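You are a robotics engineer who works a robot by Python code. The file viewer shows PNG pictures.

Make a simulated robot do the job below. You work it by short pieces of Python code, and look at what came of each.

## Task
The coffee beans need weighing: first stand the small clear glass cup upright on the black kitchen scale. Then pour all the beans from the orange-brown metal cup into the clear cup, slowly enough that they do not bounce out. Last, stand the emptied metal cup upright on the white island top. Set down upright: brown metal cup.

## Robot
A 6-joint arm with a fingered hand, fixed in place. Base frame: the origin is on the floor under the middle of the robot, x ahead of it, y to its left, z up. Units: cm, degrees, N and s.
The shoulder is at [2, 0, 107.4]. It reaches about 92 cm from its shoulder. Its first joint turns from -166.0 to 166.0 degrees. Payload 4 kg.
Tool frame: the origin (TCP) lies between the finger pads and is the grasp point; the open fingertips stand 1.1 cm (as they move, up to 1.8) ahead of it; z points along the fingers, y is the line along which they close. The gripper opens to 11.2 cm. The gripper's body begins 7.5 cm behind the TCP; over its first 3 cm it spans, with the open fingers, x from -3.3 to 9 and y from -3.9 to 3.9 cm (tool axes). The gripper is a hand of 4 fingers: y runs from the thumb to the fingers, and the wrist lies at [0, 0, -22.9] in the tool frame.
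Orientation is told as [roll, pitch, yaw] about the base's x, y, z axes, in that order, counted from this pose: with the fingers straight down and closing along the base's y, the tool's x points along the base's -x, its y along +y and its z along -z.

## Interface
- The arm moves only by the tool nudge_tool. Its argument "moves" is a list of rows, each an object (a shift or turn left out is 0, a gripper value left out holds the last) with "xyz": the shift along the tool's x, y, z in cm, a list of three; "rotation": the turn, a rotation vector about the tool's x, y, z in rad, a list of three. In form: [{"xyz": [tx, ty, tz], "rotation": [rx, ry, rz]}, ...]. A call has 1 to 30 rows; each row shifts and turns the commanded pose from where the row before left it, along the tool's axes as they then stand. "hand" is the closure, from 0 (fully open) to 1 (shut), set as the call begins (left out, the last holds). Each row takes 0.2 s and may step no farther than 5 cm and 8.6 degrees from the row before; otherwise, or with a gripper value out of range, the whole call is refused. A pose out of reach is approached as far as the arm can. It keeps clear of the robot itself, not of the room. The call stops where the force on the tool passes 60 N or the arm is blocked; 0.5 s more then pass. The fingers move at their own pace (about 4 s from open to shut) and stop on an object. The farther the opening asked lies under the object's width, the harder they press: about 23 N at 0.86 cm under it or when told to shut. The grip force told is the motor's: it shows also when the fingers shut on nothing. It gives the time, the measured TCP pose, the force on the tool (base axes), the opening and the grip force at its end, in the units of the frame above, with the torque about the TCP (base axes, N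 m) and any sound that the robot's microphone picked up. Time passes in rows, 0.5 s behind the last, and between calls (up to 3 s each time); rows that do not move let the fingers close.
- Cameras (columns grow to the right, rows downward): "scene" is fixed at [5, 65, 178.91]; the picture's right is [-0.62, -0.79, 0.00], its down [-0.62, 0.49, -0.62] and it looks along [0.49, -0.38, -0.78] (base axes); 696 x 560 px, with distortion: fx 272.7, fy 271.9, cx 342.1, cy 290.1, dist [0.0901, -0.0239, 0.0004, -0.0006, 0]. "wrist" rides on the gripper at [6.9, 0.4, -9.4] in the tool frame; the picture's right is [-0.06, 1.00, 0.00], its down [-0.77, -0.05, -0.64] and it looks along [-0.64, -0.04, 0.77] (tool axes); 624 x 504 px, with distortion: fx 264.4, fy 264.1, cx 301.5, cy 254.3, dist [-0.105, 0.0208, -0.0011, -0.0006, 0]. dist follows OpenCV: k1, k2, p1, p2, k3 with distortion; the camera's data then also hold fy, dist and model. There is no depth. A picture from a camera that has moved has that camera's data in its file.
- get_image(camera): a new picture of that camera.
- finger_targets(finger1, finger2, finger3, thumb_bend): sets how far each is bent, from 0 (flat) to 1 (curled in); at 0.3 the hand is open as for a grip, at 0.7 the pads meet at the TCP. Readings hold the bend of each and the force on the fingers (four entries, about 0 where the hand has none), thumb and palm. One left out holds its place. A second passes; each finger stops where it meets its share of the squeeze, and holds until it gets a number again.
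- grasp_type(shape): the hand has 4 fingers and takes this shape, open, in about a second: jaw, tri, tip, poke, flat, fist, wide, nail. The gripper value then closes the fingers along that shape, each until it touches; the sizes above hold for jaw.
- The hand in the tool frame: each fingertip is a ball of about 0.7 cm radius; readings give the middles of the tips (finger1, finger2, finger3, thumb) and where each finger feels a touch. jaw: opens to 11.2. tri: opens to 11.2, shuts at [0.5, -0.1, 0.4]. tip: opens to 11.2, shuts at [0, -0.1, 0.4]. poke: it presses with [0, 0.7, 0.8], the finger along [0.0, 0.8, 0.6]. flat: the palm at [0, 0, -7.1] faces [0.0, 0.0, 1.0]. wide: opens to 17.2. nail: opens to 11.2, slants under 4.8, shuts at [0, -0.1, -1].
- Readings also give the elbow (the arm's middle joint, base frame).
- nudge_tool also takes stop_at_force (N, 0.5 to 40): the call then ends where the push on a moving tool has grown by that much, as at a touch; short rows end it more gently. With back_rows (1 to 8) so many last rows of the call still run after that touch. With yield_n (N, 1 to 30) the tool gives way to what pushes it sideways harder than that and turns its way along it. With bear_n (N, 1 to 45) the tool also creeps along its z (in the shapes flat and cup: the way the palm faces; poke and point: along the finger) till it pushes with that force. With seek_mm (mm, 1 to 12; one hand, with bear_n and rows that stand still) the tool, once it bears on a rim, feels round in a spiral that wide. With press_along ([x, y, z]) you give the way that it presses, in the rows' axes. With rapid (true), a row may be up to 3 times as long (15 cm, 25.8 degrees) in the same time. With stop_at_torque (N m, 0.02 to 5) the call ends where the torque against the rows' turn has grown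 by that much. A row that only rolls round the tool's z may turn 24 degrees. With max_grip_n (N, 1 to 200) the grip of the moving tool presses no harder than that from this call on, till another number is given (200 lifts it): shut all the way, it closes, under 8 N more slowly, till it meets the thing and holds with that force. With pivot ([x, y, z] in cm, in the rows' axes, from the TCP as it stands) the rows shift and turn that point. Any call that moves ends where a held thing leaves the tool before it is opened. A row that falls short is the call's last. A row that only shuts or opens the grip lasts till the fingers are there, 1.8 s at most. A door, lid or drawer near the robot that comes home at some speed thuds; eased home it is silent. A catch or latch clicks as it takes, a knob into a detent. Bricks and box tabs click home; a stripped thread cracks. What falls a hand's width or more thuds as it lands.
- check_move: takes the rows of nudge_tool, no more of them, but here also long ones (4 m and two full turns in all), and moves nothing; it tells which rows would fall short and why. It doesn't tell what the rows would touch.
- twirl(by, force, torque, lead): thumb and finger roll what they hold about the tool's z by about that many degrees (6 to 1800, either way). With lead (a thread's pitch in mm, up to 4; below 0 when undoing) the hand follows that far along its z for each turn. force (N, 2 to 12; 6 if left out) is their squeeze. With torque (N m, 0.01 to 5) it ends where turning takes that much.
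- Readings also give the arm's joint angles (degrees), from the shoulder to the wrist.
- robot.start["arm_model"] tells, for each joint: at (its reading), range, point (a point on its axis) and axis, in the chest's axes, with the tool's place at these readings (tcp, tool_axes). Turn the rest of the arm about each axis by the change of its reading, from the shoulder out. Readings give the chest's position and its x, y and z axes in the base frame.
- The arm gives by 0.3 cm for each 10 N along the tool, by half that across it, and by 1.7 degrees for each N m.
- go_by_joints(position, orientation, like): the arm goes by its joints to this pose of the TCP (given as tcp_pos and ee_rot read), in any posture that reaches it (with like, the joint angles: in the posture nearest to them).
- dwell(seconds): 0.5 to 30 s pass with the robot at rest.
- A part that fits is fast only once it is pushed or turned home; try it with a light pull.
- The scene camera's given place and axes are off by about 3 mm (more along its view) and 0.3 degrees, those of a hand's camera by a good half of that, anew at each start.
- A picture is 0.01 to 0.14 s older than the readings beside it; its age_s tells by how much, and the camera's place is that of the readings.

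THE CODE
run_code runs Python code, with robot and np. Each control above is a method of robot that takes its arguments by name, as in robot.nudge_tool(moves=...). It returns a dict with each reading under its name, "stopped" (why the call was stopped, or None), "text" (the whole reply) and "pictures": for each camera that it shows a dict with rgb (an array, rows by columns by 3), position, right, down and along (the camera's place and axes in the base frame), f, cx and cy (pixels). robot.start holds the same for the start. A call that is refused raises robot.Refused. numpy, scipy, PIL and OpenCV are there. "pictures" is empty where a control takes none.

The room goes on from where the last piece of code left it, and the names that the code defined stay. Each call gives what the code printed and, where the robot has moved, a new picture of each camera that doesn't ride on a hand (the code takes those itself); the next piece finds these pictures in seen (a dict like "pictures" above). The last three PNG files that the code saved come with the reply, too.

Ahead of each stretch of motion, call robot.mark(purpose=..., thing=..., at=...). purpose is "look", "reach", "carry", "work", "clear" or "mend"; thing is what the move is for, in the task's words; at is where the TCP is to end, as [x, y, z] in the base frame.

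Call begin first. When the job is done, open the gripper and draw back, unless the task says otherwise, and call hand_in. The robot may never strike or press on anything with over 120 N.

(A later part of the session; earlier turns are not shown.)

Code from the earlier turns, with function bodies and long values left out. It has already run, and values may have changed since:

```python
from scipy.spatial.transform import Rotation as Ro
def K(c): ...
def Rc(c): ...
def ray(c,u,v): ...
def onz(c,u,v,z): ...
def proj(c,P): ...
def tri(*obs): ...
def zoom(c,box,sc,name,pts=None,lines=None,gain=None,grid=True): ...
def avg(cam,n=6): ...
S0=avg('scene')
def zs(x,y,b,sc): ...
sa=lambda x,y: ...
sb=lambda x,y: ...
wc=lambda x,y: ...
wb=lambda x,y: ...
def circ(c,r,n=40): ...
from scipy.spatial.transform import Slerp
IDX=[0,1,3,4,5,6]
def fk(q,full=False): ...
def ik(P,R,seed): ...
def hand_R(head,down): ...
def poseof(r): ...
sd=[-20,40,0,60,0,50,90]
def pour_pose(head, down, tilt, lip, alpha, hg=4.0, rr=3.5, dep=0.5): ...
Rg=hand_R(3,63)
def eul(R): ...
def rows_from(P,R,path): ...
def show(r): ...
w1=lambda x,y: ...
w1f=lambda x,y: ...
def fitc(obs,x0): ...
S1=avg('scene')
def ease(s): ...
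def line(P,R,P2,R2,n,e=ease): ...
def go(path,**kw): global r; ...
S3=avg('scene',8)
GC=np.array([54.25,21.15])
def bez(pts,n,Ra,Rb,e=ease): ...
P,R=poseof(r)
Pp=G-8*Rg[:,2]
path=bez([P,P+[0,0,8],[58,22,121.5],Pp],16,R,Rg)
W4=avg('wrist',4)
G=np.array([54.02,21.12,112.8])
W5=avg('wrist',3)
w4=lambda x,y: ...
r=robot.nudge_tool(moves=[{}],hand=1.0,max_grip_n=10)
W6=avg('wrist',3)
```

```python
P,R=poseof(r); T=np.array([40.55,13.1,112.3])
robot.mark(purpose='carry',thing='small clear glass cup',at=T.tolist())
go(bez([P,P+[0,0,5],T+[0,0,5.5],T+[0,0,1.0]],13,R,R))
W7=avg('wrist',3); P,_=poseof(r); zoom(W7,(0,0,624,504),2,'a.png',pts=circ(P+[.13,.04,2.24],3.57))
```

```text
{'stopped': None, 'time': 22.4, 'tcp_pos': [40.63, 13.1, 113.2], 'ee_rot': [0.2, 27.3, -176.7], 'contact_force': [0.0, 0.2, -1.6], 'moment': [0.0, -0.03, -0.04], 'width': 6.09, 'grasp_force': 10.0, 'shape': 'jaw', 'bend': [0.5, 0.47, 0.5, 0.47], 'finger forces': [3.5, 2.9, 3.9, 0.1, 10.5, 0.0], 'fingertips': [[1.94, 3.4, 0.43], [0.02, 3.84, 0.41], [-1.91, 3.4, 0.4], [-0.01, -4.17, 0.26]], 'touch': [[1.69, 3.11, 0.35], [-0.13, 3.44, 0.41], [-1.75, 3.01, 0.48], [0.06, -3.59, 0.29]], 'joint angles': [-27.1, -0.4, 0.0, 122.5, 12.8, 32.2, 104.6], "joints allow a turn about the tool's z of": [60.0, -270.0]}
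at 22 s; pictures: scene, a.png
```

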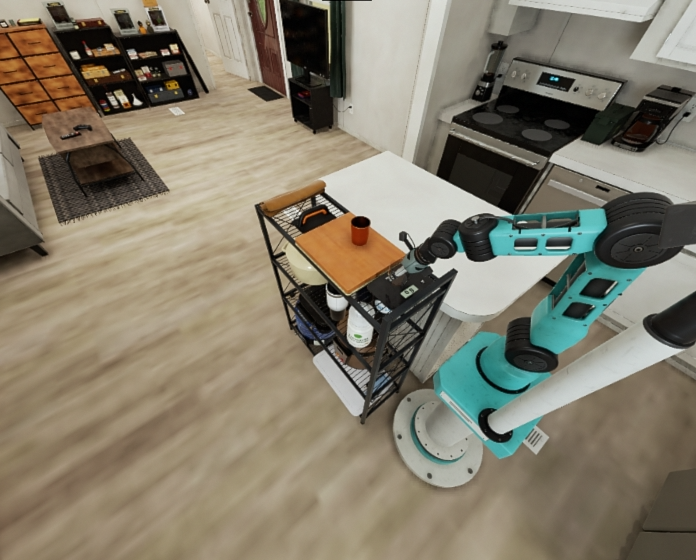

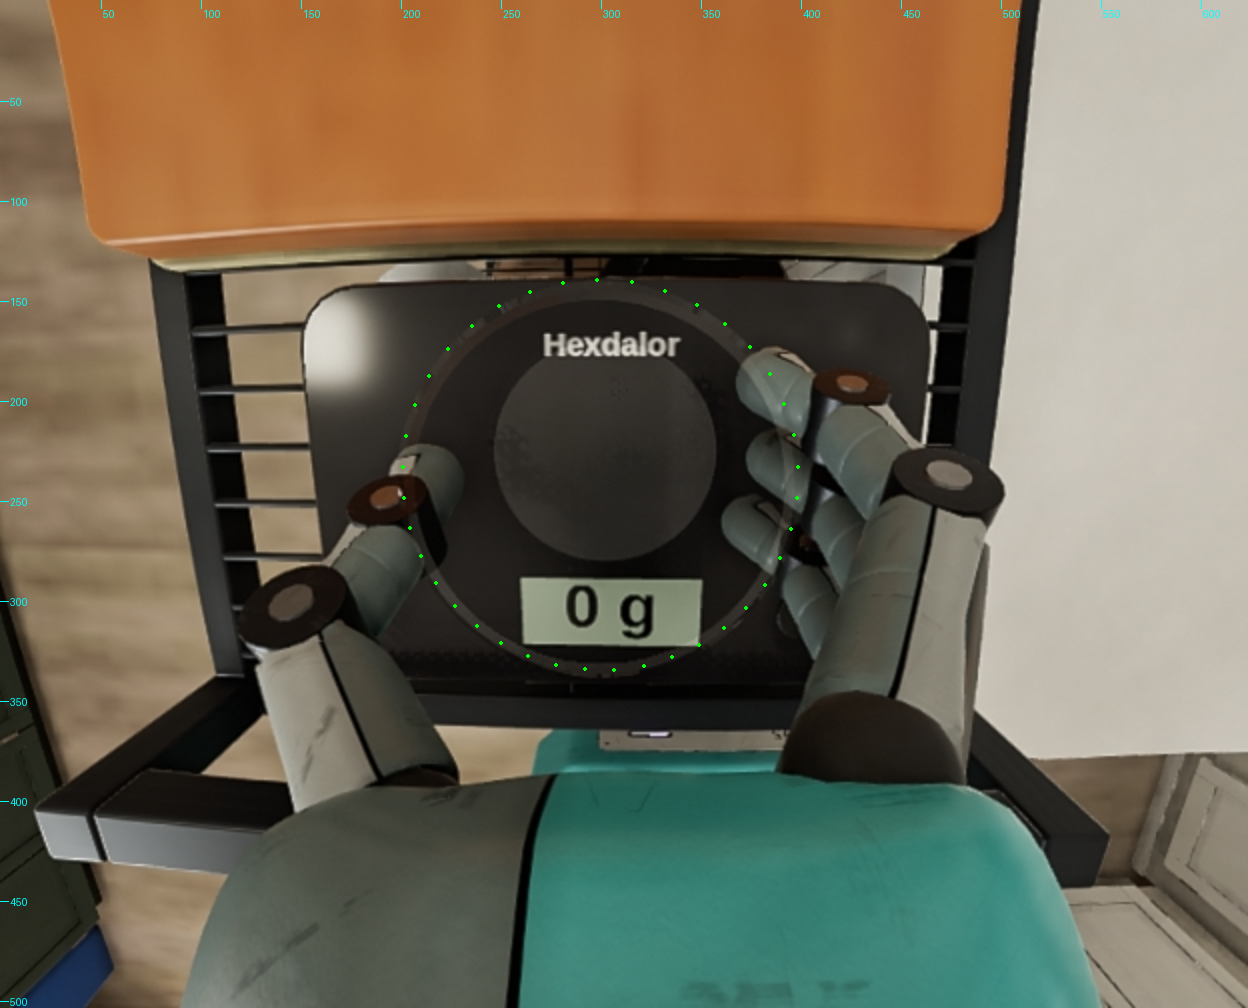

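```python
P,R=poseof(r)
go(line(P,R,P+[0,0,-1.6],R,9,e=lambda s:s),stop_at_force=2)
W8=avg('wrist',2); zoom(W8,(0,0,624,504),2,'a.png')
```

```text
{'stopped': "stopped in row 9: the force on the tool changed by as much as was asked; the commanded pose now lies on the row's line, as far along as the tool got", 'time': 24.9, 'tcp_pos': [40.72, 12.9, 111.75], 'ee_rot': [0.2, 27.2, -176.7], 'contact_force': [-0.5, -0.5, 0.6], 'moment': [-0.01, 0.03, -0.01], 'width': 6.07, 'grasp_force': 10.2, 'shape': 'jaw', 'bend': [0.5, 0.47, 0.5, 0.47], 'finger forces': [3.6, 2.7, 4.2, 0.1, 10.8, 0.0], 'fingertips': [[1.94, 3.4, 0.43], [0.05, 3.78, 0.47], [-1.91, 3.4, 0.4], [-0.01, -4.17, 0.26]], 'touch': [[1.66, 3.1, 0.25], [-0.14, 3.4, 0.34], [-1.81, 2.95, 0.47], [-0.08, -3.68, 0.26]], 'joint angles': [-26.9, 0.6, 0.0, 124.3, 12.4, 29.4, 105.2], "joints allow a turn about the tool's z of": [60.0, -270.0], 'stopped in row 9': "the force on the tool changed by as much as was asked; the commanded pose now lies on the row's line, as far along as the tool got"}
at 25 s; pictures: scene, a.png
```

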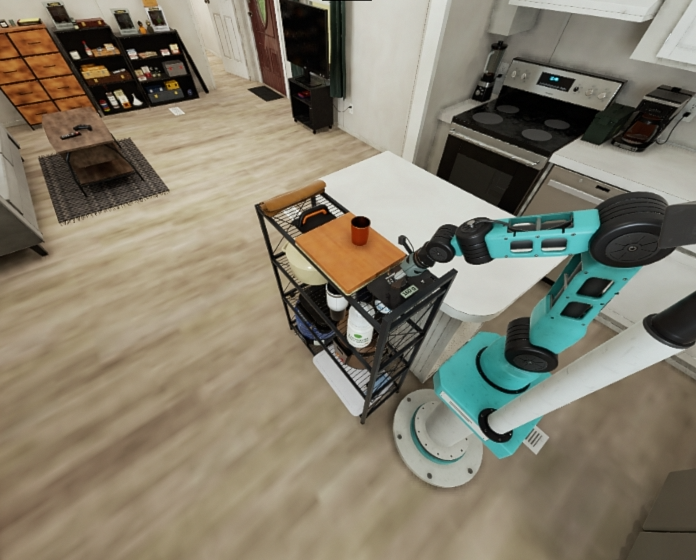

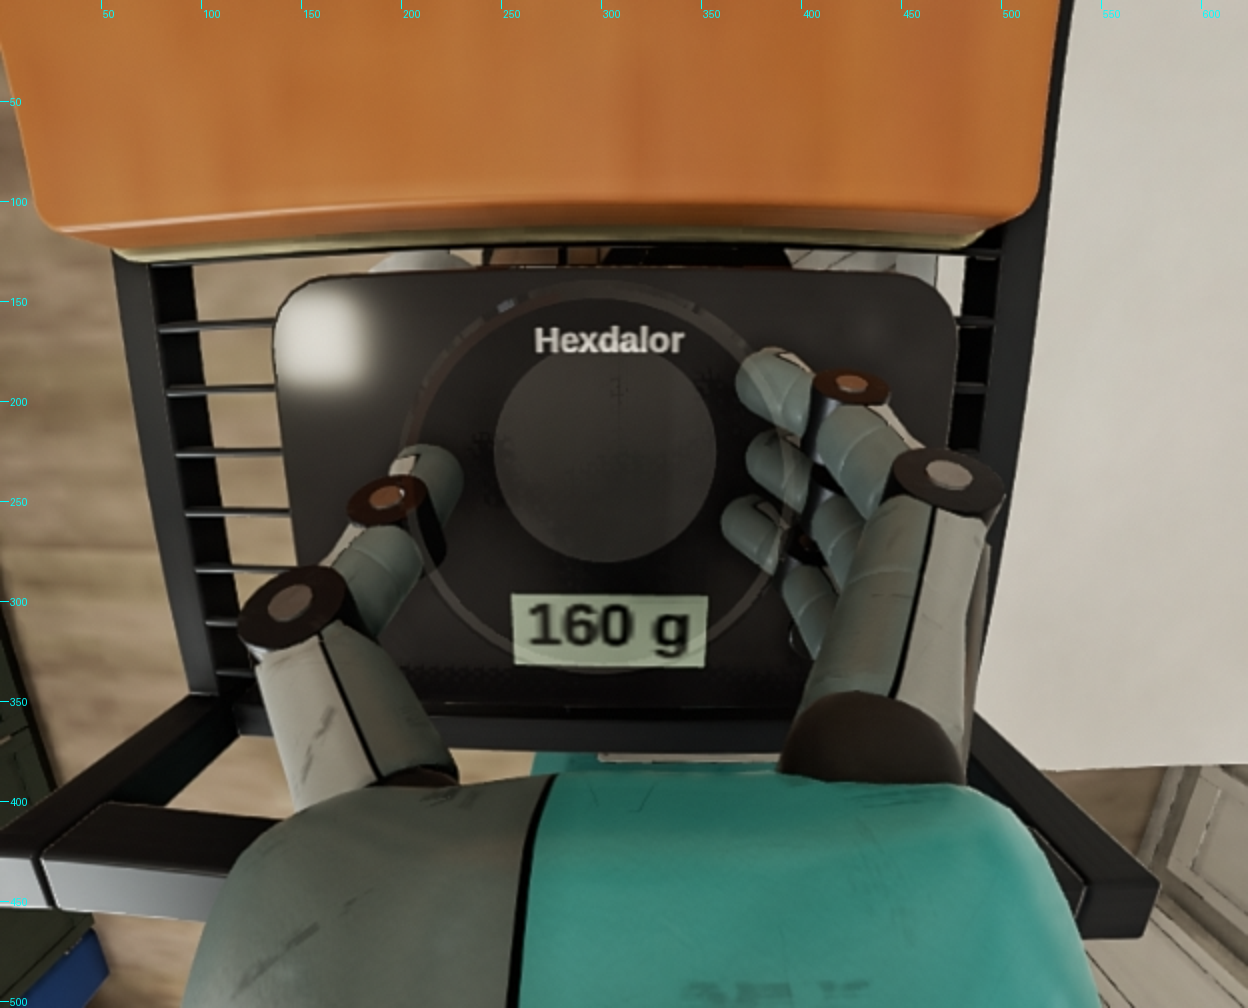

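```python
robot.mark(purpose='clear',thing='small clear glass cup',at=[39,12.5,120])
r=robot.nudge_tool(moves=[{}],hand=0.08); show(r)
W9=avg('wrist',3); S9=avg('scene',6); r9=r
zoom(W9,(0,0,624,504),2,'a.png',pts=circ((40.8,12.95,114.05),3.57))
def toolcam(c,P,R):
    d=dict(c); d['position']=R.T@(c['position']-P)
    for k in('right','down','along'): d[k]=R.T@c[k]
    return d
T0=toolcam(S0,*poseof(robot.start)); T1=toolcam(S1,*poseof({'tcp_pos':[58.9,22.33,122.1],'ee_rot':[0.1,27.2,-177.0]})); T9=toolcam(S9,*poseof(r))
grid=[np.array([[x,0,z] for z in np.linspace(-28,0,8)]) for x in(-8,-4,0,4,8,12)]+[np.array([[x,0,z] for x in np.linspace(-8,12,6)]) for z in(0,-5,-10,-15,-20,-25)]
zoom(T0,(400,70,560,270),5,'b.png',lines=grid,gain=.6)
zoom(T9,(370,205,510,310),8,'c.png',lines=grid,gain=.6)
```

```text
{'stopped': None, 'time': 26.7, 'tcp_pos': [40.72, 12.9, 111.76], 'ee_rot': [0.2, 27.2, -176.7], 'contact_force': [0.0, -0.2, -0.6], 'mean force': [0.07, 0.23, 0.11], 'moment': [0.03, 0.0, 0.01], 'width': 10.32, 'grasp_force': 0.1, 'shape': 'jaw', 'bend': [0.33, 0.33, 0.33, 0.34], 'finger forces': [0.0, 0.0, 0.0, 0.0, 0.0, 0.1], 'fingertips': [[1.85, 5.91, 0.44], [-0.02, 5.82, 0.5], [-1.87, 5.86, 0.53], [-0.07, -5.93, 0.25]], 'joint angles': [-26.9, 0.6, 0.0, 124.4, 12.3, 29.4, 105.2], "joints allow a turn about the tool's z of": [60.0, -270.0]}
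at 27 s; pictures: scene, a.png, b.png, c.png
```

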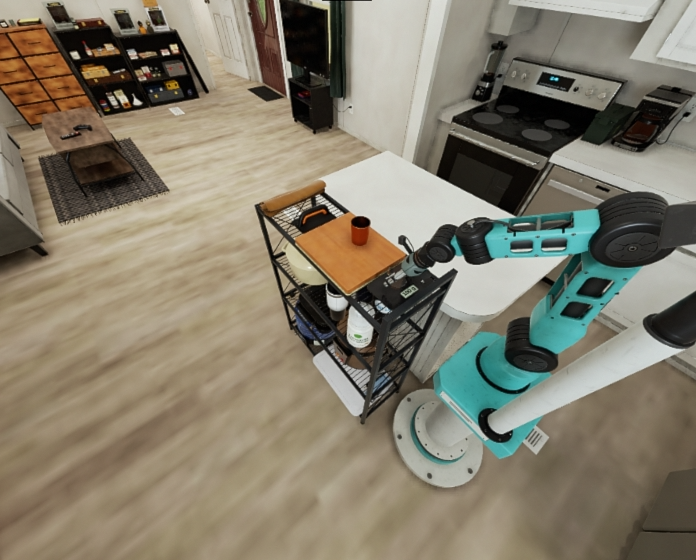

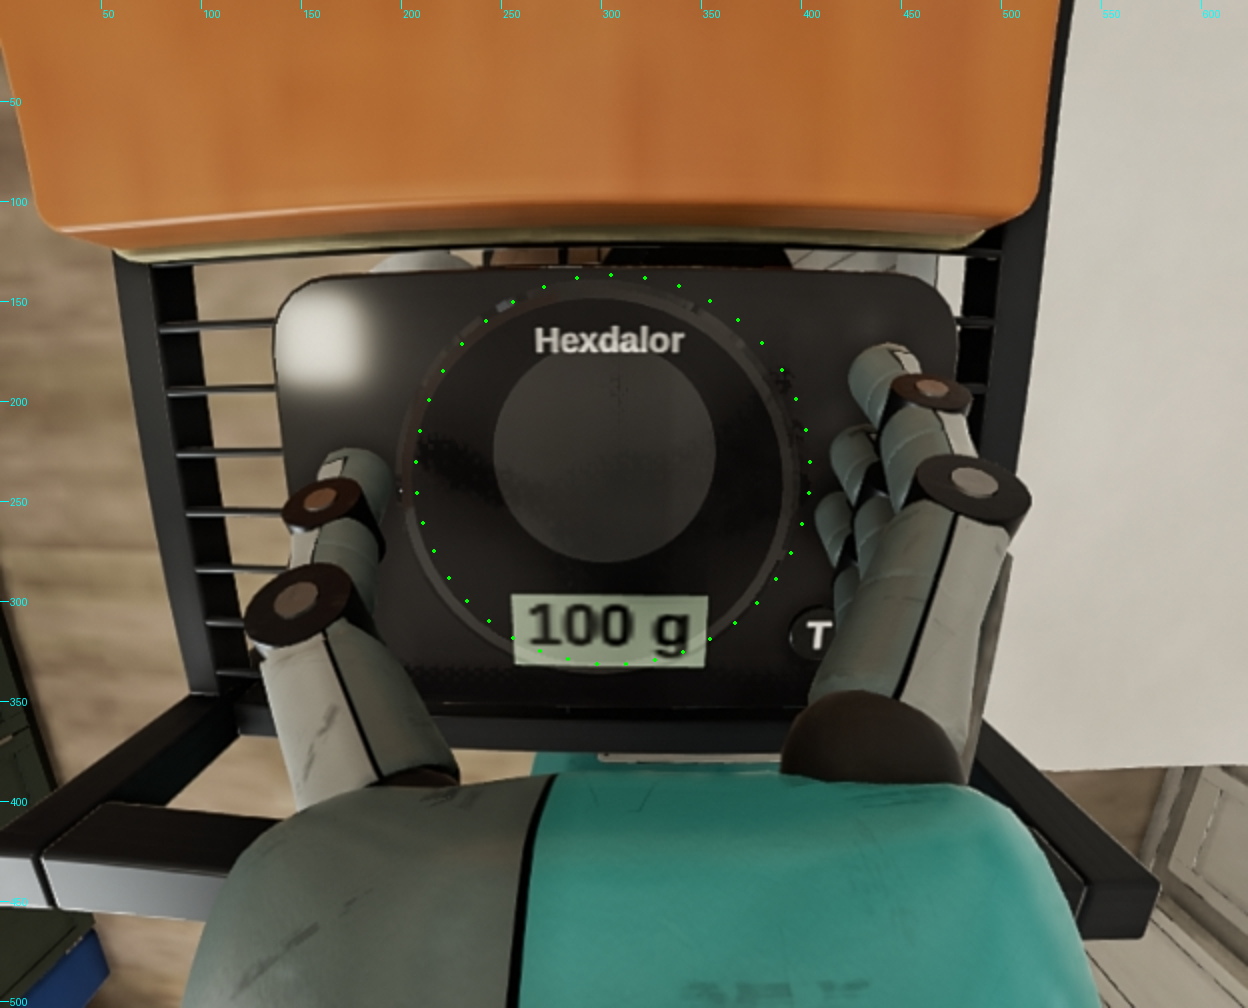

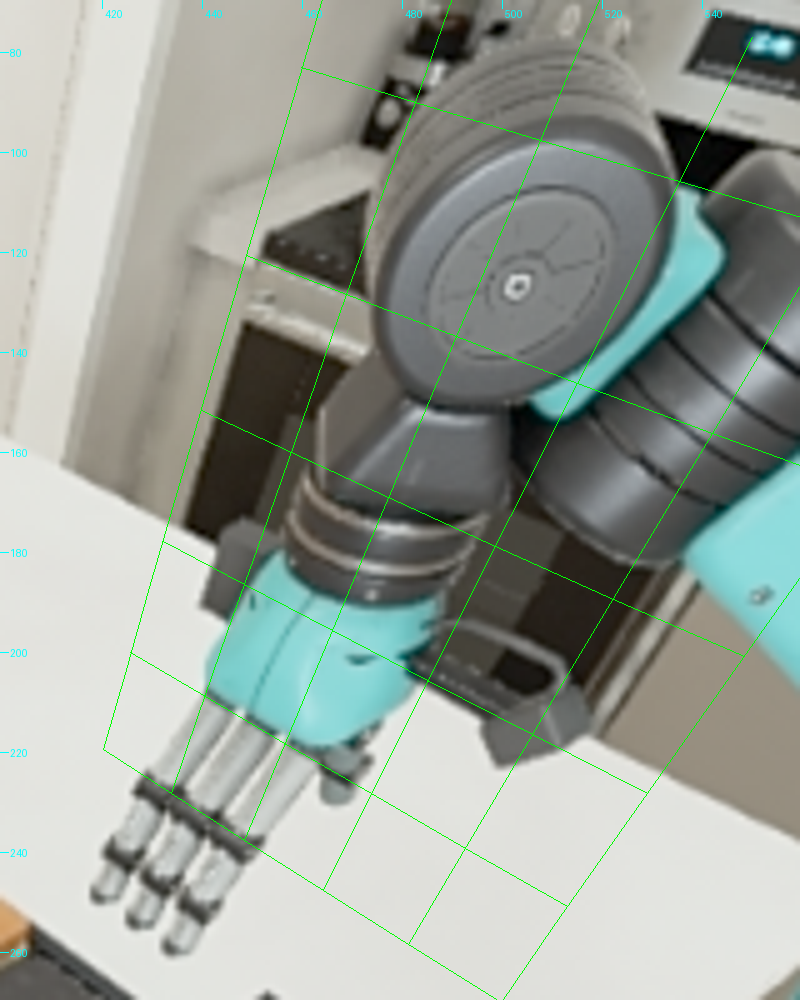

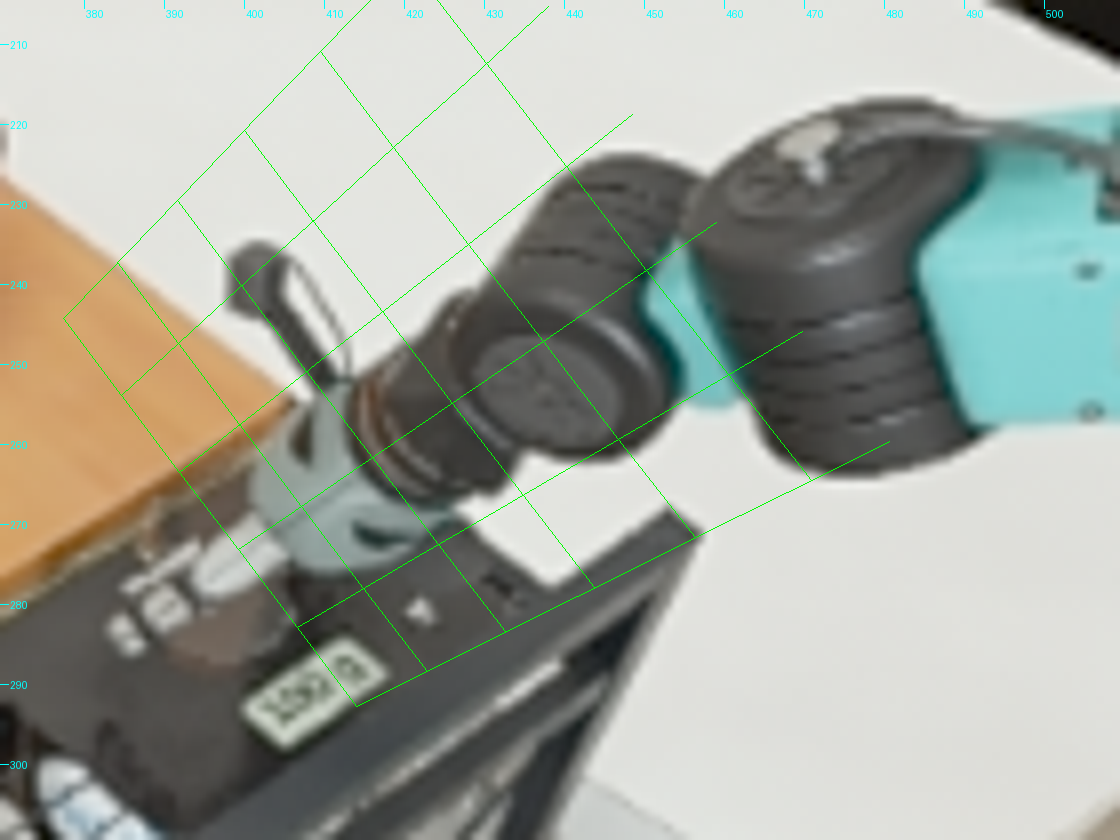

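```python
w9=lambda x,y:(W9,)+zs(x,y,(0,0),2)
pp=np.array([onz(*w9(x,y),114.08) for x,y in [(600,279),(397,470),(799,470),(600,675)]]); print(pp.round(2),pp.mean(0))
TW=toolcam(W8,*poseof(r9))
def onx(x,y,X):
    o,d=ray(TW,*zs(x,y,(0,0),2)); return (o+d*(X-o[0])/d[0]).round(1)
print('thumb',onx(385,497,.8),onx(290,602,.95),'f1',onx(850,383,2.7),onx(948,474,2.8))
def boxp(lo,hi,n=5):
    g=np.stack(np.meshgrid(*[np.linspace(a,b,n) for a,b in zip(lo,hi)]),-1).reshape(-1,3); return np.c_[g,np.zeros(len(g))]
def chain(ps,n=5):
    ps=np.array(ps,float); return np.vstack([np.linspace(ps[i],ps[i+1],n) for i in range(len(ps)-1)])
def handm(op):
    t=[(-4.0,-5.0,-5.6),(-6.4,-6.6,-6.2)][op]; f=[(3.7,4.7,5.3),(6.3,6.5,6.0)][op]
    return {'thumb':chain([[0,t[0],.3,.75],[0,t[1],-1.3,.95],[0,t[2],-3.7,1.15],[0,-2.8,-8,1.2]]),
     'fing':np.vstack([chain([[x,f[0],.4,.75],[x,f[1],-1.3,.9],[x,f[2],-3.7,1.1],[x,2.8,-8,1.2]]) for x in(-1.9,0,1.9)]),
     'palm':boxp([-3.3,-3.9,-12],[3.3,3.9,-7.1]),'cam':boxp([3,-2,-12.5],[9.3,2.5,-7.8]),'box':boxp([-6.2,-2,-12.5],[-3,2,-7.8]),
     'neck':chain([[0,0,-13,3.4],[0,0,-20,3.6]])}
def armm(q):
    P,R,pts=fk(q,True); a6=np.cross(R[:,2],pts[5]-pts[4]); 
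    az=-np.radians(q[0]); a4=np.array([-np.sin(az),np.cos(az),0]); a5=Ro.from_rotvec(a4*np.radians(q[1]+q[3])).apply([np.cos(az),np.sin(az),0])
    a6=np.cross(a5,pts[5]-pts[4]); a6/=np.linalg.norm(a6)
    def cyl(c,a,rad,h):
        u=np.cross(a,[.3,.5,.8]);u/=np.linalg.norm(u);v=np.cross(a,u);t=np.linspace(0,6.28,16)[:,None]
        g=np.vstack([c+s*a+rad*(np.cos(t)*u+np.sin(t)*v) for s in np.linspace(-h,h,4)]); return np.c_[g,np.zeros(len(g))]
    return {'j6':cyl(pts[5],a6,3.9,6),'j5':cyl(pts[4],a5,4.4,6.3),'fore':chain([[*pts[3],6],[*pts[4],5]])}
def sd_box(p,lo,hi):
    c=(np.array(lo)+hi)/2;h=(np.array(hi)-lo)/2;d=np.abs(p-c)-h; return np.linalg.norm(np.maximum(d,0),axis=1)+np.minimum(d.max(1),0)
def sd_tube(p,c,rad,top): 
    return np.hypot(np.linalg.norm(p[:,:2]-c,axis=1)-(rad-.13),np.maximum(p[:,2]-(top-.13),0))-.13
GS=np.array([40.7,13.12]); GZ=114.1; MC=np.array([63.5,10.48])
OBS={'glass':lambda p:sd_tube(p,GS,3.6,GZ),'rail':lambda p:sd_box(p,[28.9,-.9,0],[31.2,30.3,113.9]),'cart':lambda p:sd_box(p,[29,-.9,0],[105,30.3,108.9]),
     'isl':lambda p:sd_box(p,[14.8,-74,0],[134,-5,92]),'metal':lambda p:sd_tube(p,MC,3.6,117.6)}
def clear(P,R,q,parts,skip=()):
    al={k:np.c_[v[:,:3]@R.T+P,v[:,3]] for k,v in parts.items()}; al.update(armm(q)); out={}
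    for o,f in OBS.items():
        if o in skip: continue
        d={k:(f(v[:,:3])-v[:,3]).min() for k,v in al.items()}; k=min(d,key=d.get)
        if d[k]<6: out[o]=(k,round(float(d[k]),1))
    return out
def audit(path,parts,q,skip=(),every=1):
    for i,(p,R) in enumerate(path):
        q,e=ik(p,R,q)
        if i%every==0 or i==len(path)-1: print(i,p.round(1),q[IDX].round(0),round(e,2),clear(p,R,q,parts,skip))
    return q
TH=25; Rm=hand_R(32,TH); M=np.r_[MC,112.9]-0.2*Rm[:,2]
def cupm(P,R,c):  # cup in tool frame
    pts=np.vstack([circ((*c,z),rr,36) for z,rr in zip(np.linspace(108.85,117.58,18),np.linspace(3.0,3.58,18))])
    return np.c_[(pts-P)@R,np.zeros(len(pts))],R.T@np.array([0,0,1.]),R.T@(np.r_[c,117.58]-P)
CUP,ca,c0=cupm(M,Rm,MC)
def pour(t,phi,beta,back,h):
    f=np.array([0,0,1.])-ca[2]*ca; f/=np.linalg.norm(f); l=np.cross(ca,f); b=np.radians(beta); d=np.cos(b)*f+np.sin(b)*l
    D=np.array([np.cos(np.radians(phi)),np.sin(np.radians(phi)),0]); Z=np.array([0,0,1.])
    R=Ro.from_rotvec(np.cross(Z,D)*np.radians(t)).as_matrix()@np.c_[D,np.cross(Z,D),Z]@np.c_[d,np.cross(ca,d),ca].T
    lip=np.r_[GS,GZ+h]-back*D
    return lip-R@(c0+3.58*d),R
HC=dict(handm(0),cup=CUP)
for phi,beta in[(150,55),(160,55),(150,65),(140,55),(150,45)]:
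    print(phi,beta); audit([pour(t,phi,beta,b,h) for t,b,h in[(55,2,2),(70,1.3,1.4),(85,1,.8),(100,.9,.4),(115,.9,.2),(135,.9,.2)]],HC,[20,6,0,140,-50,-15,-30])
```

```text
[[ 44.3   13.13 114.08]
 [ 41.09  16.85 114.08]
 [ 41.09   9.6  114.08]
 [ 37.02  13.17 114.08]] [ 40.87353955  13.18965566 114.08      ]
thumb [ 0.8 -4.5 -1.6] [ 1.  -5.1 -4.3] f1 [ 2.7  4.  -1.6] [ 2.8  4.3 -4.3]
150 55
0 [ 47.4   9.1 116.5] [ 18.  12. 114. -52.  25. -13.] 0.0 {'glass': ('cup', 1.0), 'cart': ('cup', 2.7)}
1 [ 46.6   9.6 117.4] [ 14.   5. 123. -43.  15. -26.] 0.0 {'glass': ('cup', 0.8), 'cart': ('cup', 4.2)}
2 [ 45.7  10.  118.2] [ 10.  -1. 131. -35.   2. -37.] 0.0 {'glass': ('cup', 0.8), 'cart': ('thumb', 5.0)}
3 [ 44.8  10.6 118.9] [  5.  -5. 139. -28. -13. -47.] 0.0 {'glass': ('cup', 1.0), 'rail': ('cam', 3.6), 'cart': ('cup', 5.6)}
4 [ 43.7  11.2 119.6] [ -2.  -6. 146. -21. -30. -56.] 0.0 {'glass': ('cup', 1.4), 'rail': ('cam', 1.3), 'cart': ('cup', 5.4)}
5 [ 42.   12.2 120.2] [-14.  -6. 147.  -5. -44. -59.] 3.77 {'glass': ('cup', 1.3), 'rail': ('cam', -0.8), 'cart': ('cam', 3.1)}
160 55
0 [ 48.1  10.3 116.5] [ 17.  17. 107. -59.  31. -15.] 0.0 {'glass': ('cup', 1.0), 'cart': ('cup', 2.7)}
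1 [ 47.1  10.6 117.4] [ 16.   9. 117. -51.  20. -30.] 0.0 {'glass': ('cup', 0.8), 'cart': ('cup', 4.2)}
2 [ 46.2  11.  118.2] [ 14.   4. 127. -45.   8. -45.] 0.0 {'glass': ('cup', 0.8), 'cart': ('thumb', 5.0)}
3 [ 45.1  11.3 118.9] [ 13.  -0. 136. -43.  -7. -59.] 0.0 {'glass': ('cup', 1.0), 'rail': ('cam', 3.6), 'cart': ('cup', 5.6)}
4 [ 43.9  11.8 119.6] [ 12.  -1. 145. -45. -22. -76.] 0.0 {'glass': ('cup', 1.4), 'rail': ('cam', 1.3), 'cart': ('cup', 5.4)}
5 [ 42.1  12.5 120.2] [ 10.   0. 147. -49. -36. -94.] 3.69 {'glass': ('cup', 1.3), 'rail': ('cam', -0.9), 'cart': ('cam', 3.1)}
150 65
0 [ 47.4   9.  116.5] [ 20.  11. 122. -54.  13. -15.] 0.0 {'glass': ('cup', 1.0), 'cart': ('cup', 2.7)}
1 [ 46.6   9.5 117.4] [ 18.   6. 129. -49.   3. -28.] 0.0 {'glass': ('cup', 0.7), 'cart': ('thumb', 3.9)}
2 [ 45.7  10.  118.1] [ 16.   2. 137. -45.  -9. -42.] 0.0 {'glass': ('cup', 0.8), 'rail': ('cam', 5.4), 'cart': ('thumb', 4.3)}
3 [ 44.8  10.6 118.9] [ 14.   0. 144. -45. -23. -58.] 0.0 {'glass': ('cup', 1.0), 'rail': ('cam', 3.0), 'cart': ('thumb', 5.0)}
4 [ 43.7  11.2 119.6] [ 11.   0. 147. -45. -33. -71.] 1.63 {'glass': ('cup', 1.4), 'rail': ('cam', 0.7), 'cart': ('cam', 5.3)}
5 [ 42.   12.2 120.1] [  4.   1. 147. -44. -45. -86.] 5.37 {'glass': ('cup', 1.3), 'rail': ('cam', -1.1), 'cart': ('cam', 2.5)}
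140 55
0 [ 46.6   7.9 116.5] [ 17.   7. 120. -45.  19.  -9.] 0.0 {'glass': ('cup', 1.0), 'cart': ('cup', 2.7)}
1 [ 45.9   8.6 117.4] [ 11.  -0. 127. -33.  10. -19.] 0.0 {'glass': ('cup', 0.8), 'cart': ('cup', 4.2)}
2 [ 45.1   9.2 118.2] [  2.  -5. 134. -21.  -2. -27.] 0.0 {'glass': ('cup', 0.8), 'cart': ('thumb', 5.0)}
3 [ 44.3   9.9 118.9] [ -9.  -8. 140.  -6. -16. -31.] 0.0 {'glass': ('cup', 1.0), 'rail': ('cam', 3.6), 'cart': ('cup', 5.6)}
4 [ 43.3  10.8 119.6] [-24.  -8. 147.  14. -31. -28.] 0.0 {'glass': ('cup', 1.4), 'rail': ('cam', 1.3), 'cart': ('cup', 5.4)}
5 [ 41.8  12.  120.2] [-39.  -3. 147.  40. -37. -22.] 4.02 {'glass': ('cup', 1.3), 'rail': ('cam', -0.6), 'cart': ('cam', 3.1)}
150 45
0 [ 47.5   9.1 116.5] [ 15.  14. 106. -51.  36. -11.] 0.0 {'glass': ('cup', 1.0), 'cart': ('cup', 2.7)}
1 [ 46.6   9.6 117.4] [ 10.   5. 116. -37.  26. -25.] 0.0 {'glass': ('cup', 0.8), 'cart': ('cup', 4.2)}
2 [ 45.7  10.1 118.2] [  3.  -2. 125. -25.  14. -35.] 0.0 {'glass': ('cup', 0.8), 'cart': ('thumb', 5.5)}
3 [ 44.8  10.6 118.9] [ -5.  -7. 133. -13.  -1. -42.] 0.0 {'glass': ('cup', 1.0), 'rail': ('cam', 4.1), 'cart': ('cup', 5.6)}
4 [ 43.7  11.3 119.6] [-16.  -9. 142.   2. -19. -44.] 0.0 {'glass': ('cup', 1.4), 'rail': ('cam', 1.9), 'cart': ('cup', 5.4)}
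5 [ 42.   12.2 120.2] [-34.  -6. 147.  29. -35. -37.] 2.5 {'glass': ('cup', 1.3), 'rail': ('cam', -1.0), 'cart': ('cam', 3.6)}
at 27 s; pictures: none, as the robot has not moved
```

```python
GS=np.array([40.68,13.17])
for TH,hz in [(20,113.3),(22,113.1)]:
  Rm=hand_R(35,TH); M=np.r_[MC,hz]-0.2*Rm[:,2]; CUP,ca,c0=cupm(M,Rm,MC); HC=dict(handm(0),cup=CUP)
  print('TH',TH); audit([(M-8*Rm[:,2],Rm),(M,Rm)],handm(1),sd)
  for phi,b0,b1 in[(160,50,35),(165,45,30),(160,42,42),(170,40,30)]:
    print(phi,b0,b1); audit([pour(t,phi,np.interp(t,[100,135],[b0,b1]),b,h) for t,b,h in[(65,1.3,1.4),(85,1,.8),(100,.9,.4),(115,.9,.2),(125,.9,.2),(135,.9,.2)]],HC,[20,6,0,140,-50,-15,-30])
```

```text
TH 20
0 [ 57.2   6.1 116.1] [ 19.  21. 119. -51. -12.  51.] 0.0 {'cart': ('box', 4.0), 'metal': ('fing', 4.8)}
1 [ 63.3  10.4 113.4] [ 10.  29. 109. -43. -16.  57.] 0.0 {'cart': ('box', 1.3), 'metal': ('fing', 1.9)}
160 50 35
0 [ 46.9  10.7 117.1] [ 16.  15. 108. -57.  32. -23.] 0.0 {'glass': ('cup', 0.5), 'cart': ('cup', 3.4)}
1 [ 45.8  11.1 118.2] [ 14.   5. 121. -46.  17. -43.] 0.0 {'glass': ('cup', 0.8), 'cart': ('thumb', 5.3)}
2 [ 44.8  11.5 118.9] [ 11.  -1. 131. -40.   4. -56.] 0.0 {'glass': ('cup', 1.0), 'rail': ('cam', 4.3), 'cart': ('cup', 5.6)}
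3 [ 43.6  12.  119.4] [  1.  -7. 138. -25.  -8. -63.] 0.0 {'glass': ('cup', 1.4), 'rail': ('cam', 2.3), 'cart': ('cup', 5.4)}
4 [ 42.7  12.3 119.8] [-10. -10. 142. -11. -18. -63.] 0.0 {'glass': ('cup', 1.4), 'rail': ('cam', 1.0), 'cart': ('cup', 5.4)}
5 [ 41.8  12.6 119.9] [-26. -10. 147.  12. -28. -55.] 0.15 {'glass': ('cup', 1.3), 'rail': ('cam', -0.1), 'cart': ('cam', 4.5)}
165 45 30
0 [ 47.1  11.3 117.1] [ 14.  17. 101. -60.  40. -22.] 0.0 {'glass': ('cup', 0.5), 'cart': ('cup', 3.4)}
1 [ 46.   11.6 118.2] [ 12.   6. 116. -45.  25. -44.] 0.0 {'glass': ('cup', 0.8), 'cart': ('thumb', 5.6)}
2 [ 44.9  11.9 118.9] [ 10.  -0. 127. -39.  10. -58.] 0.0 {'glass': ('cup', 1.0), 'rail': ('cam', 4.7), 'cart': ('cup', 5.6)}
3 [ 43.7  12.2 119.5] [  1.  -7. 135. -24.  -3. -66.] 0.0 {'glass': ('cup', 1.4), 'rail': ('cam', 2.6), 'cart': ('cup', 5.4)}
4 [ 42.8  12.5 119.8] [-10. -10. 140. -11. -13. -67.] 0.0 {'glass': ('cup', 1.4), 'rail': ('cam', 1.2), 'cart': ('cup', 5.4)}
5 [ 41.8  12.8 119.9] [-25. -11. 146.  10. -25. -60.] 0.0 {'glass': ('cup', 1.3), 'rail': ('cam', 0.1), 'cart': ('cam', 4.8)}
160 42 42
0 [ 46.9  10.8 117.1] [ 13.  15. 102. -55.  40. -21.] 0.0 {'glass': ('cup', 0.5), 'cart': ('cup', 3.4)}
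1 [ 45.8  11.2 118.2] [  9.   3. 117. -38.  25. -41.] 0.0 {'glass': ('cup', 0.8), 'cart': ('thumb', 5.7)}
2 [ 44.8  11.5 118.9] [  5.  -3. 127. -29.  10. -53.] 0.0 {'glass': ('cup', 1.0), 'rail': ('cam', 4.9), 'cart': ('cup', 5.6)}
3 [ 43.6  12.  119.5] [ -1.  -8. 137. -22.  -7. -62.] 0.0 {'glass': ('cup', 1.4), 'rail': ('cam', 2.4), 'cart': ('cup', 5.4)}
4 [ 42.7  12.3 119.8] [ -5.  -9. 143. -18. -20. -67.] 0.0 {'glass': ('cup', 1.4), 'rail': ('cam', 0.8), 'cart': ('cup', 5.4)}
5 [ 41.8  12.6 119.9] [-10.  -9. 147. -12. -31. -70.] 1.03 {'glass': ('cup', 1.3), 'rail': ('cam', -0.5), 'cart': ('cam', 4.2)}
170 40 30
0 [ 47.2  11.9 117.1] [ 12.  20.  94. -62.  47. -22.] 0.0 {'glass': ('cup', 0.5), 'cart': ('cup', 3.4)}
1 [ 46.1  12.1 118.2] [ 10.   7. 111. -45.  31. -46.] 0.0 {'glass': ('cup', 0.8), 'cart': ('thumb', 5.8)}
2 [ 45.   12.3 118.9] [  8.   0. 123. -38.  16. -60.] 0.0 {'glass': ('cup', 1.0), 'rail': ('cam', 5.2), 'cart': ('cup', 5.6)}
3 [ 43.8  12.5 119.5] [  2.  -6. 133. -27.   1. -70.] 0.0 {'glass': ('cup', 1.4), 'rail': ('cam', 2.8), 'cart': ('cup', 5.4)}
4 [ 42.8  12.7 119.8] [ -4.  -9. 139. -19. -11. -74.] 0.0 {'glass': ('cup', 1.4), 'rail': ('cam', 1.4), 'cart': ('cup', 5.4)}
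5 [ 41.9  12.9 119.9] [-13. -11. 146.  -7. -25. -73.] 0.0 {'glass': ('cup', 1.3), 'rail': ('cam', 0.2), 'cart': ('cam', 4.8)}
TH 22
0 [ 57.3   6.1 116.2] [ 18.  20. 118. -48. -10.  53.] 0.0 {'cart': ('box', 4.4), 'metal': ('fing', 4.7)}
1 [ 63.3  10.4 113.2] [  9.  28. 109. -42. -13.  58.] 0.0 {'cart': ('box', 1.4), 'metal': ('fing', 1.8)}
160 50 35
0 [ 47.1  10.7 117. ] [ 16.  13. 109. -55.  31. -24.] 0.0 {'glass': ('cup', 0.5), 'cart': ('cup', 3.4)}
1 [ 46.   11.1 118.2] [ 13.   4. 122. -44.  16. -43.] 0.0 {'glass': ('cup', 0.8), 'cart': ('thumb', 5.3)}
2 [ 45.   11.5 118.9] [ 10.  -2. 132. -38.   1. -56.] 0.0 {'glass': ('cup', 1.0), 'rail': ('cam', 4.1), 'cart': ('cup', 5.6)}
3 [ 43.8  11.9 119.5] [  0.  -7. 139. -23. -11. -62.] 0.0 {'glass': ('cup', 1.4), 'rail': ('cam', 2.1), 'cart': ('cup', 5.4)}
4 [ 42.9  12.2 119.9] [-11. -10. 143.  -8. -21. -62.] 0.0 {'glass': ('cup', 1.4), 'rail': ('cam', 0.9), 'cart': ('cup', 5.4)}
5 [ 41.9  12.6 120.1] [-28.  -9. 147.  16. -30. -53.] 0.53 {'glass': ('cup', 1.3), 'rail': ('cam', -0.3), 'cart': ('cam', 4.4)}
165 45 30
0 [ 47.3  11.3 117. ] [ 13.  16. 102. -57.  38. -24.] 0.0 {'glass': ('cup', 0.5), 'cart': ('cup', 3.4)}
1 [ 46.2  11.6 118.2] [ 11.   5. 117. -43.  23. -45.] 0.0 {'glass': ('cup', 0.8), 'cart': ('thumb', 5.5)}
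2 [ 45.1  11.9 118.9] [  9.  -1. 128. -37.   8. -58.] 0.0 {'glass': ('cup', 1.0), 'rail': ('cam', 4.5), 'cart': ('cup', 5.6)}
3 [ 43.9  12.2 119.5] [ -1.  -7. 136. -23.  -5. -65.] 0.0 {'glass': ('cup', 1.4), 'rail': ('cam', 2.4), 'cart': ('cup', 5.4)}
4 [ 42.9  12.5 119.9] [-11. -10. 141.  -8. -16. -66.] 0.0 {'glass': ('cup', 1.4), 'rail': ('cam', 1.1), 'cart': ('cup', 5.4)}
5 [ 42.   12.7 120.1] [-27. -10. 147.  14. -28. -58.] 0.0 {'glass': ('cup', 1.3), 'rail': ('cam', -0.1), 'cart': ('cam', 4.6)}
160 42 42
0 [ 47.1  10.7 117. ] [ 12.  14. 104. -52.  39. -23.] 0.0 {'glass': ('cup', 0.5), 'cart': ('cup', 3.4)}
1 [ 46.   11.1 118.2] [  8.   3. 118. -36.  23. -42.] 0.0 {'glass': ('cup', 0.8), 'cart': ('thumb', 5.7)}
2 [ 45.   11.5 118.9] [  3.  -4. 128. -27.   8. -53.] 0.0 {'glass': ('cup', 1.0), 'rail': ('cam', 4.7), 'cart': ('cup', 5.6)}
3 [ 43.8  11.9 119.5] [ -2.  -8. 138. -20. -10. -61.] 0.0 {'glass': ('cup', 1.4), 'rail': ('cam', 2.2), 'cart': ('cup', 5.4)}
4 [ 42.9  12.2 119.9] [ -6.  -9. 144. -15. -23. -66.] 0.0 {'glass': ('cup', 1.4), 'rail': ('cam', 0.8), 'cart': ('cup', 5.4)}
5 [ 41.9  12.6 120. ] [-12.  -9. 147.  -9. -34. -68.] 1.38 {'glass': ('cup', 1.3), 'rail': ('cam', -0.5), 'cart': ('cam', 4.0)}
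170 40 30
0 [ 47.4  11.9 117. ] [ 11.  19.  96. -59.  46. -24.] 0.0 {'glass': ('cup', 0.5), 'cart': ('cup', 3.4)}
1 [ 46.3  12.1 118.2] [  9.   7. 113. -43.  29. -47.] 0.0 {'glass': ('cup', 0.8), 'cart': ('thumb', 5.8)}
2 [ 45.2  12.3 118.9] [  7.  -0. 124. -36.  14. -60.] 0.0 {'glass': ('cup', 1.0), 'rail': ('cam', 4.9), 'cart': ('cup', 5.6)}
3 [ 43.9  12.5 119.5] [  1.  -6. 134. -26.  -2. -70.] 0.0 {'glass': ('cup', 1.4), 'rail': ('cam', 2.7), 'cart': ('cup', 5.4)}
4 [ 43.   12.7 119.9] [ -5.  -9. 140. -17. -14. -73.] 0.0 {'glass': ('cup', 1.4), 'rail': ('cam', 1.2), 'cart': ('cup', 5.4)}
5 [ 42.   12.8 120.1] [-14. -10. 147.  -5. -29. -72.] 0.0 {'glass': ('cup', 1.3), 'rail': ('cam', -0.1), 'cart': ('cam', 4.6)}
at 27 s; pictures: none, as the robot has not moved
```

```python
TH=21; Rm=hand_R(32,TH); M=np.r_[MC,113.15]-0.25*Rm[:,2]; Mp=M-8*Rm[:,2]+[0,0,1.0]
def bez2(pts,n,Ra,Rb,r0=0,r1=1,e=ease):
    pa=bez(pts,n,Ra,Rb,e); sl=Slerp([0,1],Ro.from_matrix([Ra,Rb]))
    return [(p,sl(ease(np.clip(((i+1)/n-r0)/(r1-r0),0,1))).as_matrix()) for i,(p,_) in enumerate(pa)]
P,R=poseof(r)
path=bez2([P,P+[-1,0.2,9],[46,12,125],Mp+[-3,-1,3],Mp],22,R,Rm,.2,1)
audit(path,handm(1),r['joint angles']); print(robot.check_move(moves=rows_from(P,R,path))['text'])
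```

```text
0 [ 40.7  12.9 112. ] [-27.   0. 124.  12.  30. 105.] 0.0 {'glass': ('thumb', 1.6), 'rail': ('box', 2.2), 'cart': ('fing', 1.1)}
1 [ 40.7  12.9 112.6] [-27.  -0. 123.  12.  31. 105.] 0.0 {'glass': ('thumb', 1.7), 'rail': ('box', 2.8), 'cart': ('fing', 1.7)}
2 [ 40.6  12.9 113.5] [-27.  -1. 122.  13.  33. 104.] 0.0 {'glass': ('thumb', 1.8), 'rail': ('box', 3.7), 'cart': ('fing', 2.7)}
3 [ 40.7  12.9 114.7] [-27.  -1. 121.  13.  35. 104.] 0.0 {'glass': ('thumb', 1.8), 'rail': ('box', 4.9), 'cart': ('fing', 3.8)}
4 [ 40.9  12.8 116. ] [-27.  -2. 119.  13.  37. 103.] 0.0 {'glass': ('thumb', 2.2), 'cart': ('fing', 5.1)}
5 [ 41.3  12.7 117.3] [-26.  -2. 117.  13.  39. 102.] 0.0 {'glass': ('thumb', 3.1)}
6 [ 42.   12.5 118.5] [-25.  -3. 115.  12.  39. 100.] 0.0 {'glass': ('fing', 4.0)}
7 [ 42.8  12.1 119.7] [-22.  -3. 114.  10.  38.  98.] 0.0 {'glass': ('thumb', 5.0)}
8 [ 44.   11.6 120.5] [-19.  -4. 114.   7.  36.  96.] 0.0 {'glass': ('thumb', 5.9)}
9 [ 45.3  11.  121.1] [-16.  -3. 114.   2.  32.  94.] 0.0 {}
10 [ 46.8  10.3 121.4] [-12.  -3. 114.  -2.  28.  92.] 0.0 {}
11 [ 48.3   9.6 121.4] [ -7.  -2. 115.  -8.  23.  89.] 0.0 {}
12 [ 49.9   8.8 121.1] [ -3.  -0. 116. -13.  18.  86.] 0.0 {}
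13 [ 51.4   8.  120.7] [  2.   2. 117. -18.  12.  82.] 0.0 {}
14 [ 52.8   7.4 120.1] [  5.   4. 118. -24.   7.  78.] 0.0 {}
15 [ 53.9   6.9 119.4] [  9.   7. 119. -28.   2.  73.] 0.0 {}
16 [ 54.9   6.5 118.8] [ 11.  10. 119. -33.  -3.  69.] 0.0 {}
17 [ 55.7   6.4 118.2] [ 13.  12. 120. -37.  -6.  65.] 0.0 {'metal': ('fing', 5.8)}
18 [ 56.3   6.3 117.7] [ 15.  14. 120. -41.  -9.  61.] 0.0 {'metal': ('fing', 5.5)}
19 [ 56.7   6.3 117.4] [ 15.  16. 120. -43. -11.  58.] 0.0 {'cart': ('box', 5.7), 'metal': ('fing', 5.2)}
20 [ 56.9   6.4 117.2] [ 16.  17. 120. -45. -12.  56.] 0.0 {'cart': ('box', 5.3), 'metal': ('fing', 5.0)}
21 [ 57.    6.4 117.1] [ 16.  18. 120. -45. -13.  56.] 0.0 {'cart': ('box', 5.2), 'metal': ('fing', 4.9)}
every row is in reach
fingertips at the last pose, as now bent (base frame): [[61.0, 2.1, 118.6], [60.4, 1.8, 116.8], [59.9, 1.4, 115.1], [54.0, 11.7, 117.0]]
at 27 s; pictures: scene
```

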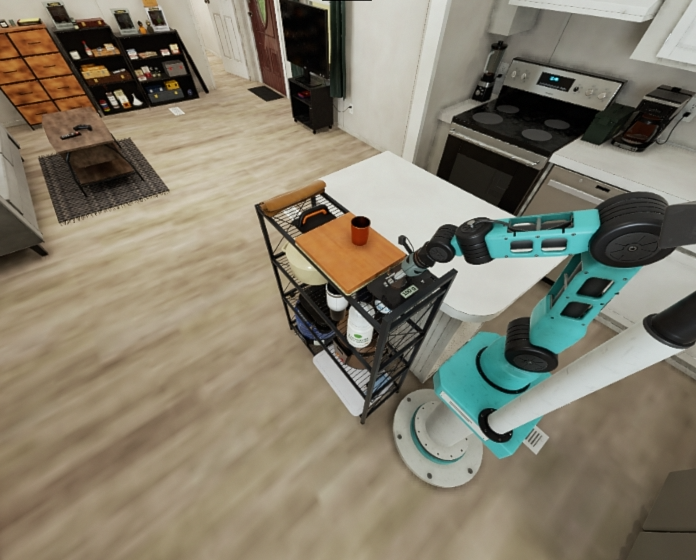

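```python
robot.mark(purpose='reach',thing='orange-brown metal cup',at=M.round(1).tolist())
go(path,hand=0.0)
W10=avg('wrist',3); S10=avg('scene',6)
mm=np.vstack([circ((*MC,117.58),3.58),circ((*MC,108.85),2.9)])
zoom(W10,(0,0,624,504),2,'a.png',pts=mm)
zoom(S10,(330,180,470,320),8,'b.png',pts=np.vstack([mm,circ((*GS,GZ),3.6)]),gain=.7)
```

```text
{'stopped': None, 'time': 31.4, 'tcp_pos': [56.89, 6.49, 117.04], 'ee_rot': [-0.7, 68.5, -148.9], 'contact_force': [0.8, 0.5, 0.5], 'moment': [0.03, 0.01, 0.01], 'width': 11.19, 'grasp_force': 0.0, 'shape': 'jaw', 'bend': [0.3, 0.3, 0.3, 0.3], 'finger forces': [0.0, 0.0, 0.0, 0.1, 0.2, 0.0], 'fingertips': [[1.82, 6.27, 0.54], [0.01, 6.25, 0.53], [-1.92, 6.32, 0.49], [0.05, -6.43, 0.29]], 'joint angles': [15.8, 17.4, 0.0, 120.1, -44.9, -12.5, 56.3], "joints allow a turn about the tool's z of": [110.0, -220.0]}
at 31 s; pictures: scene, a.png, b.png
```

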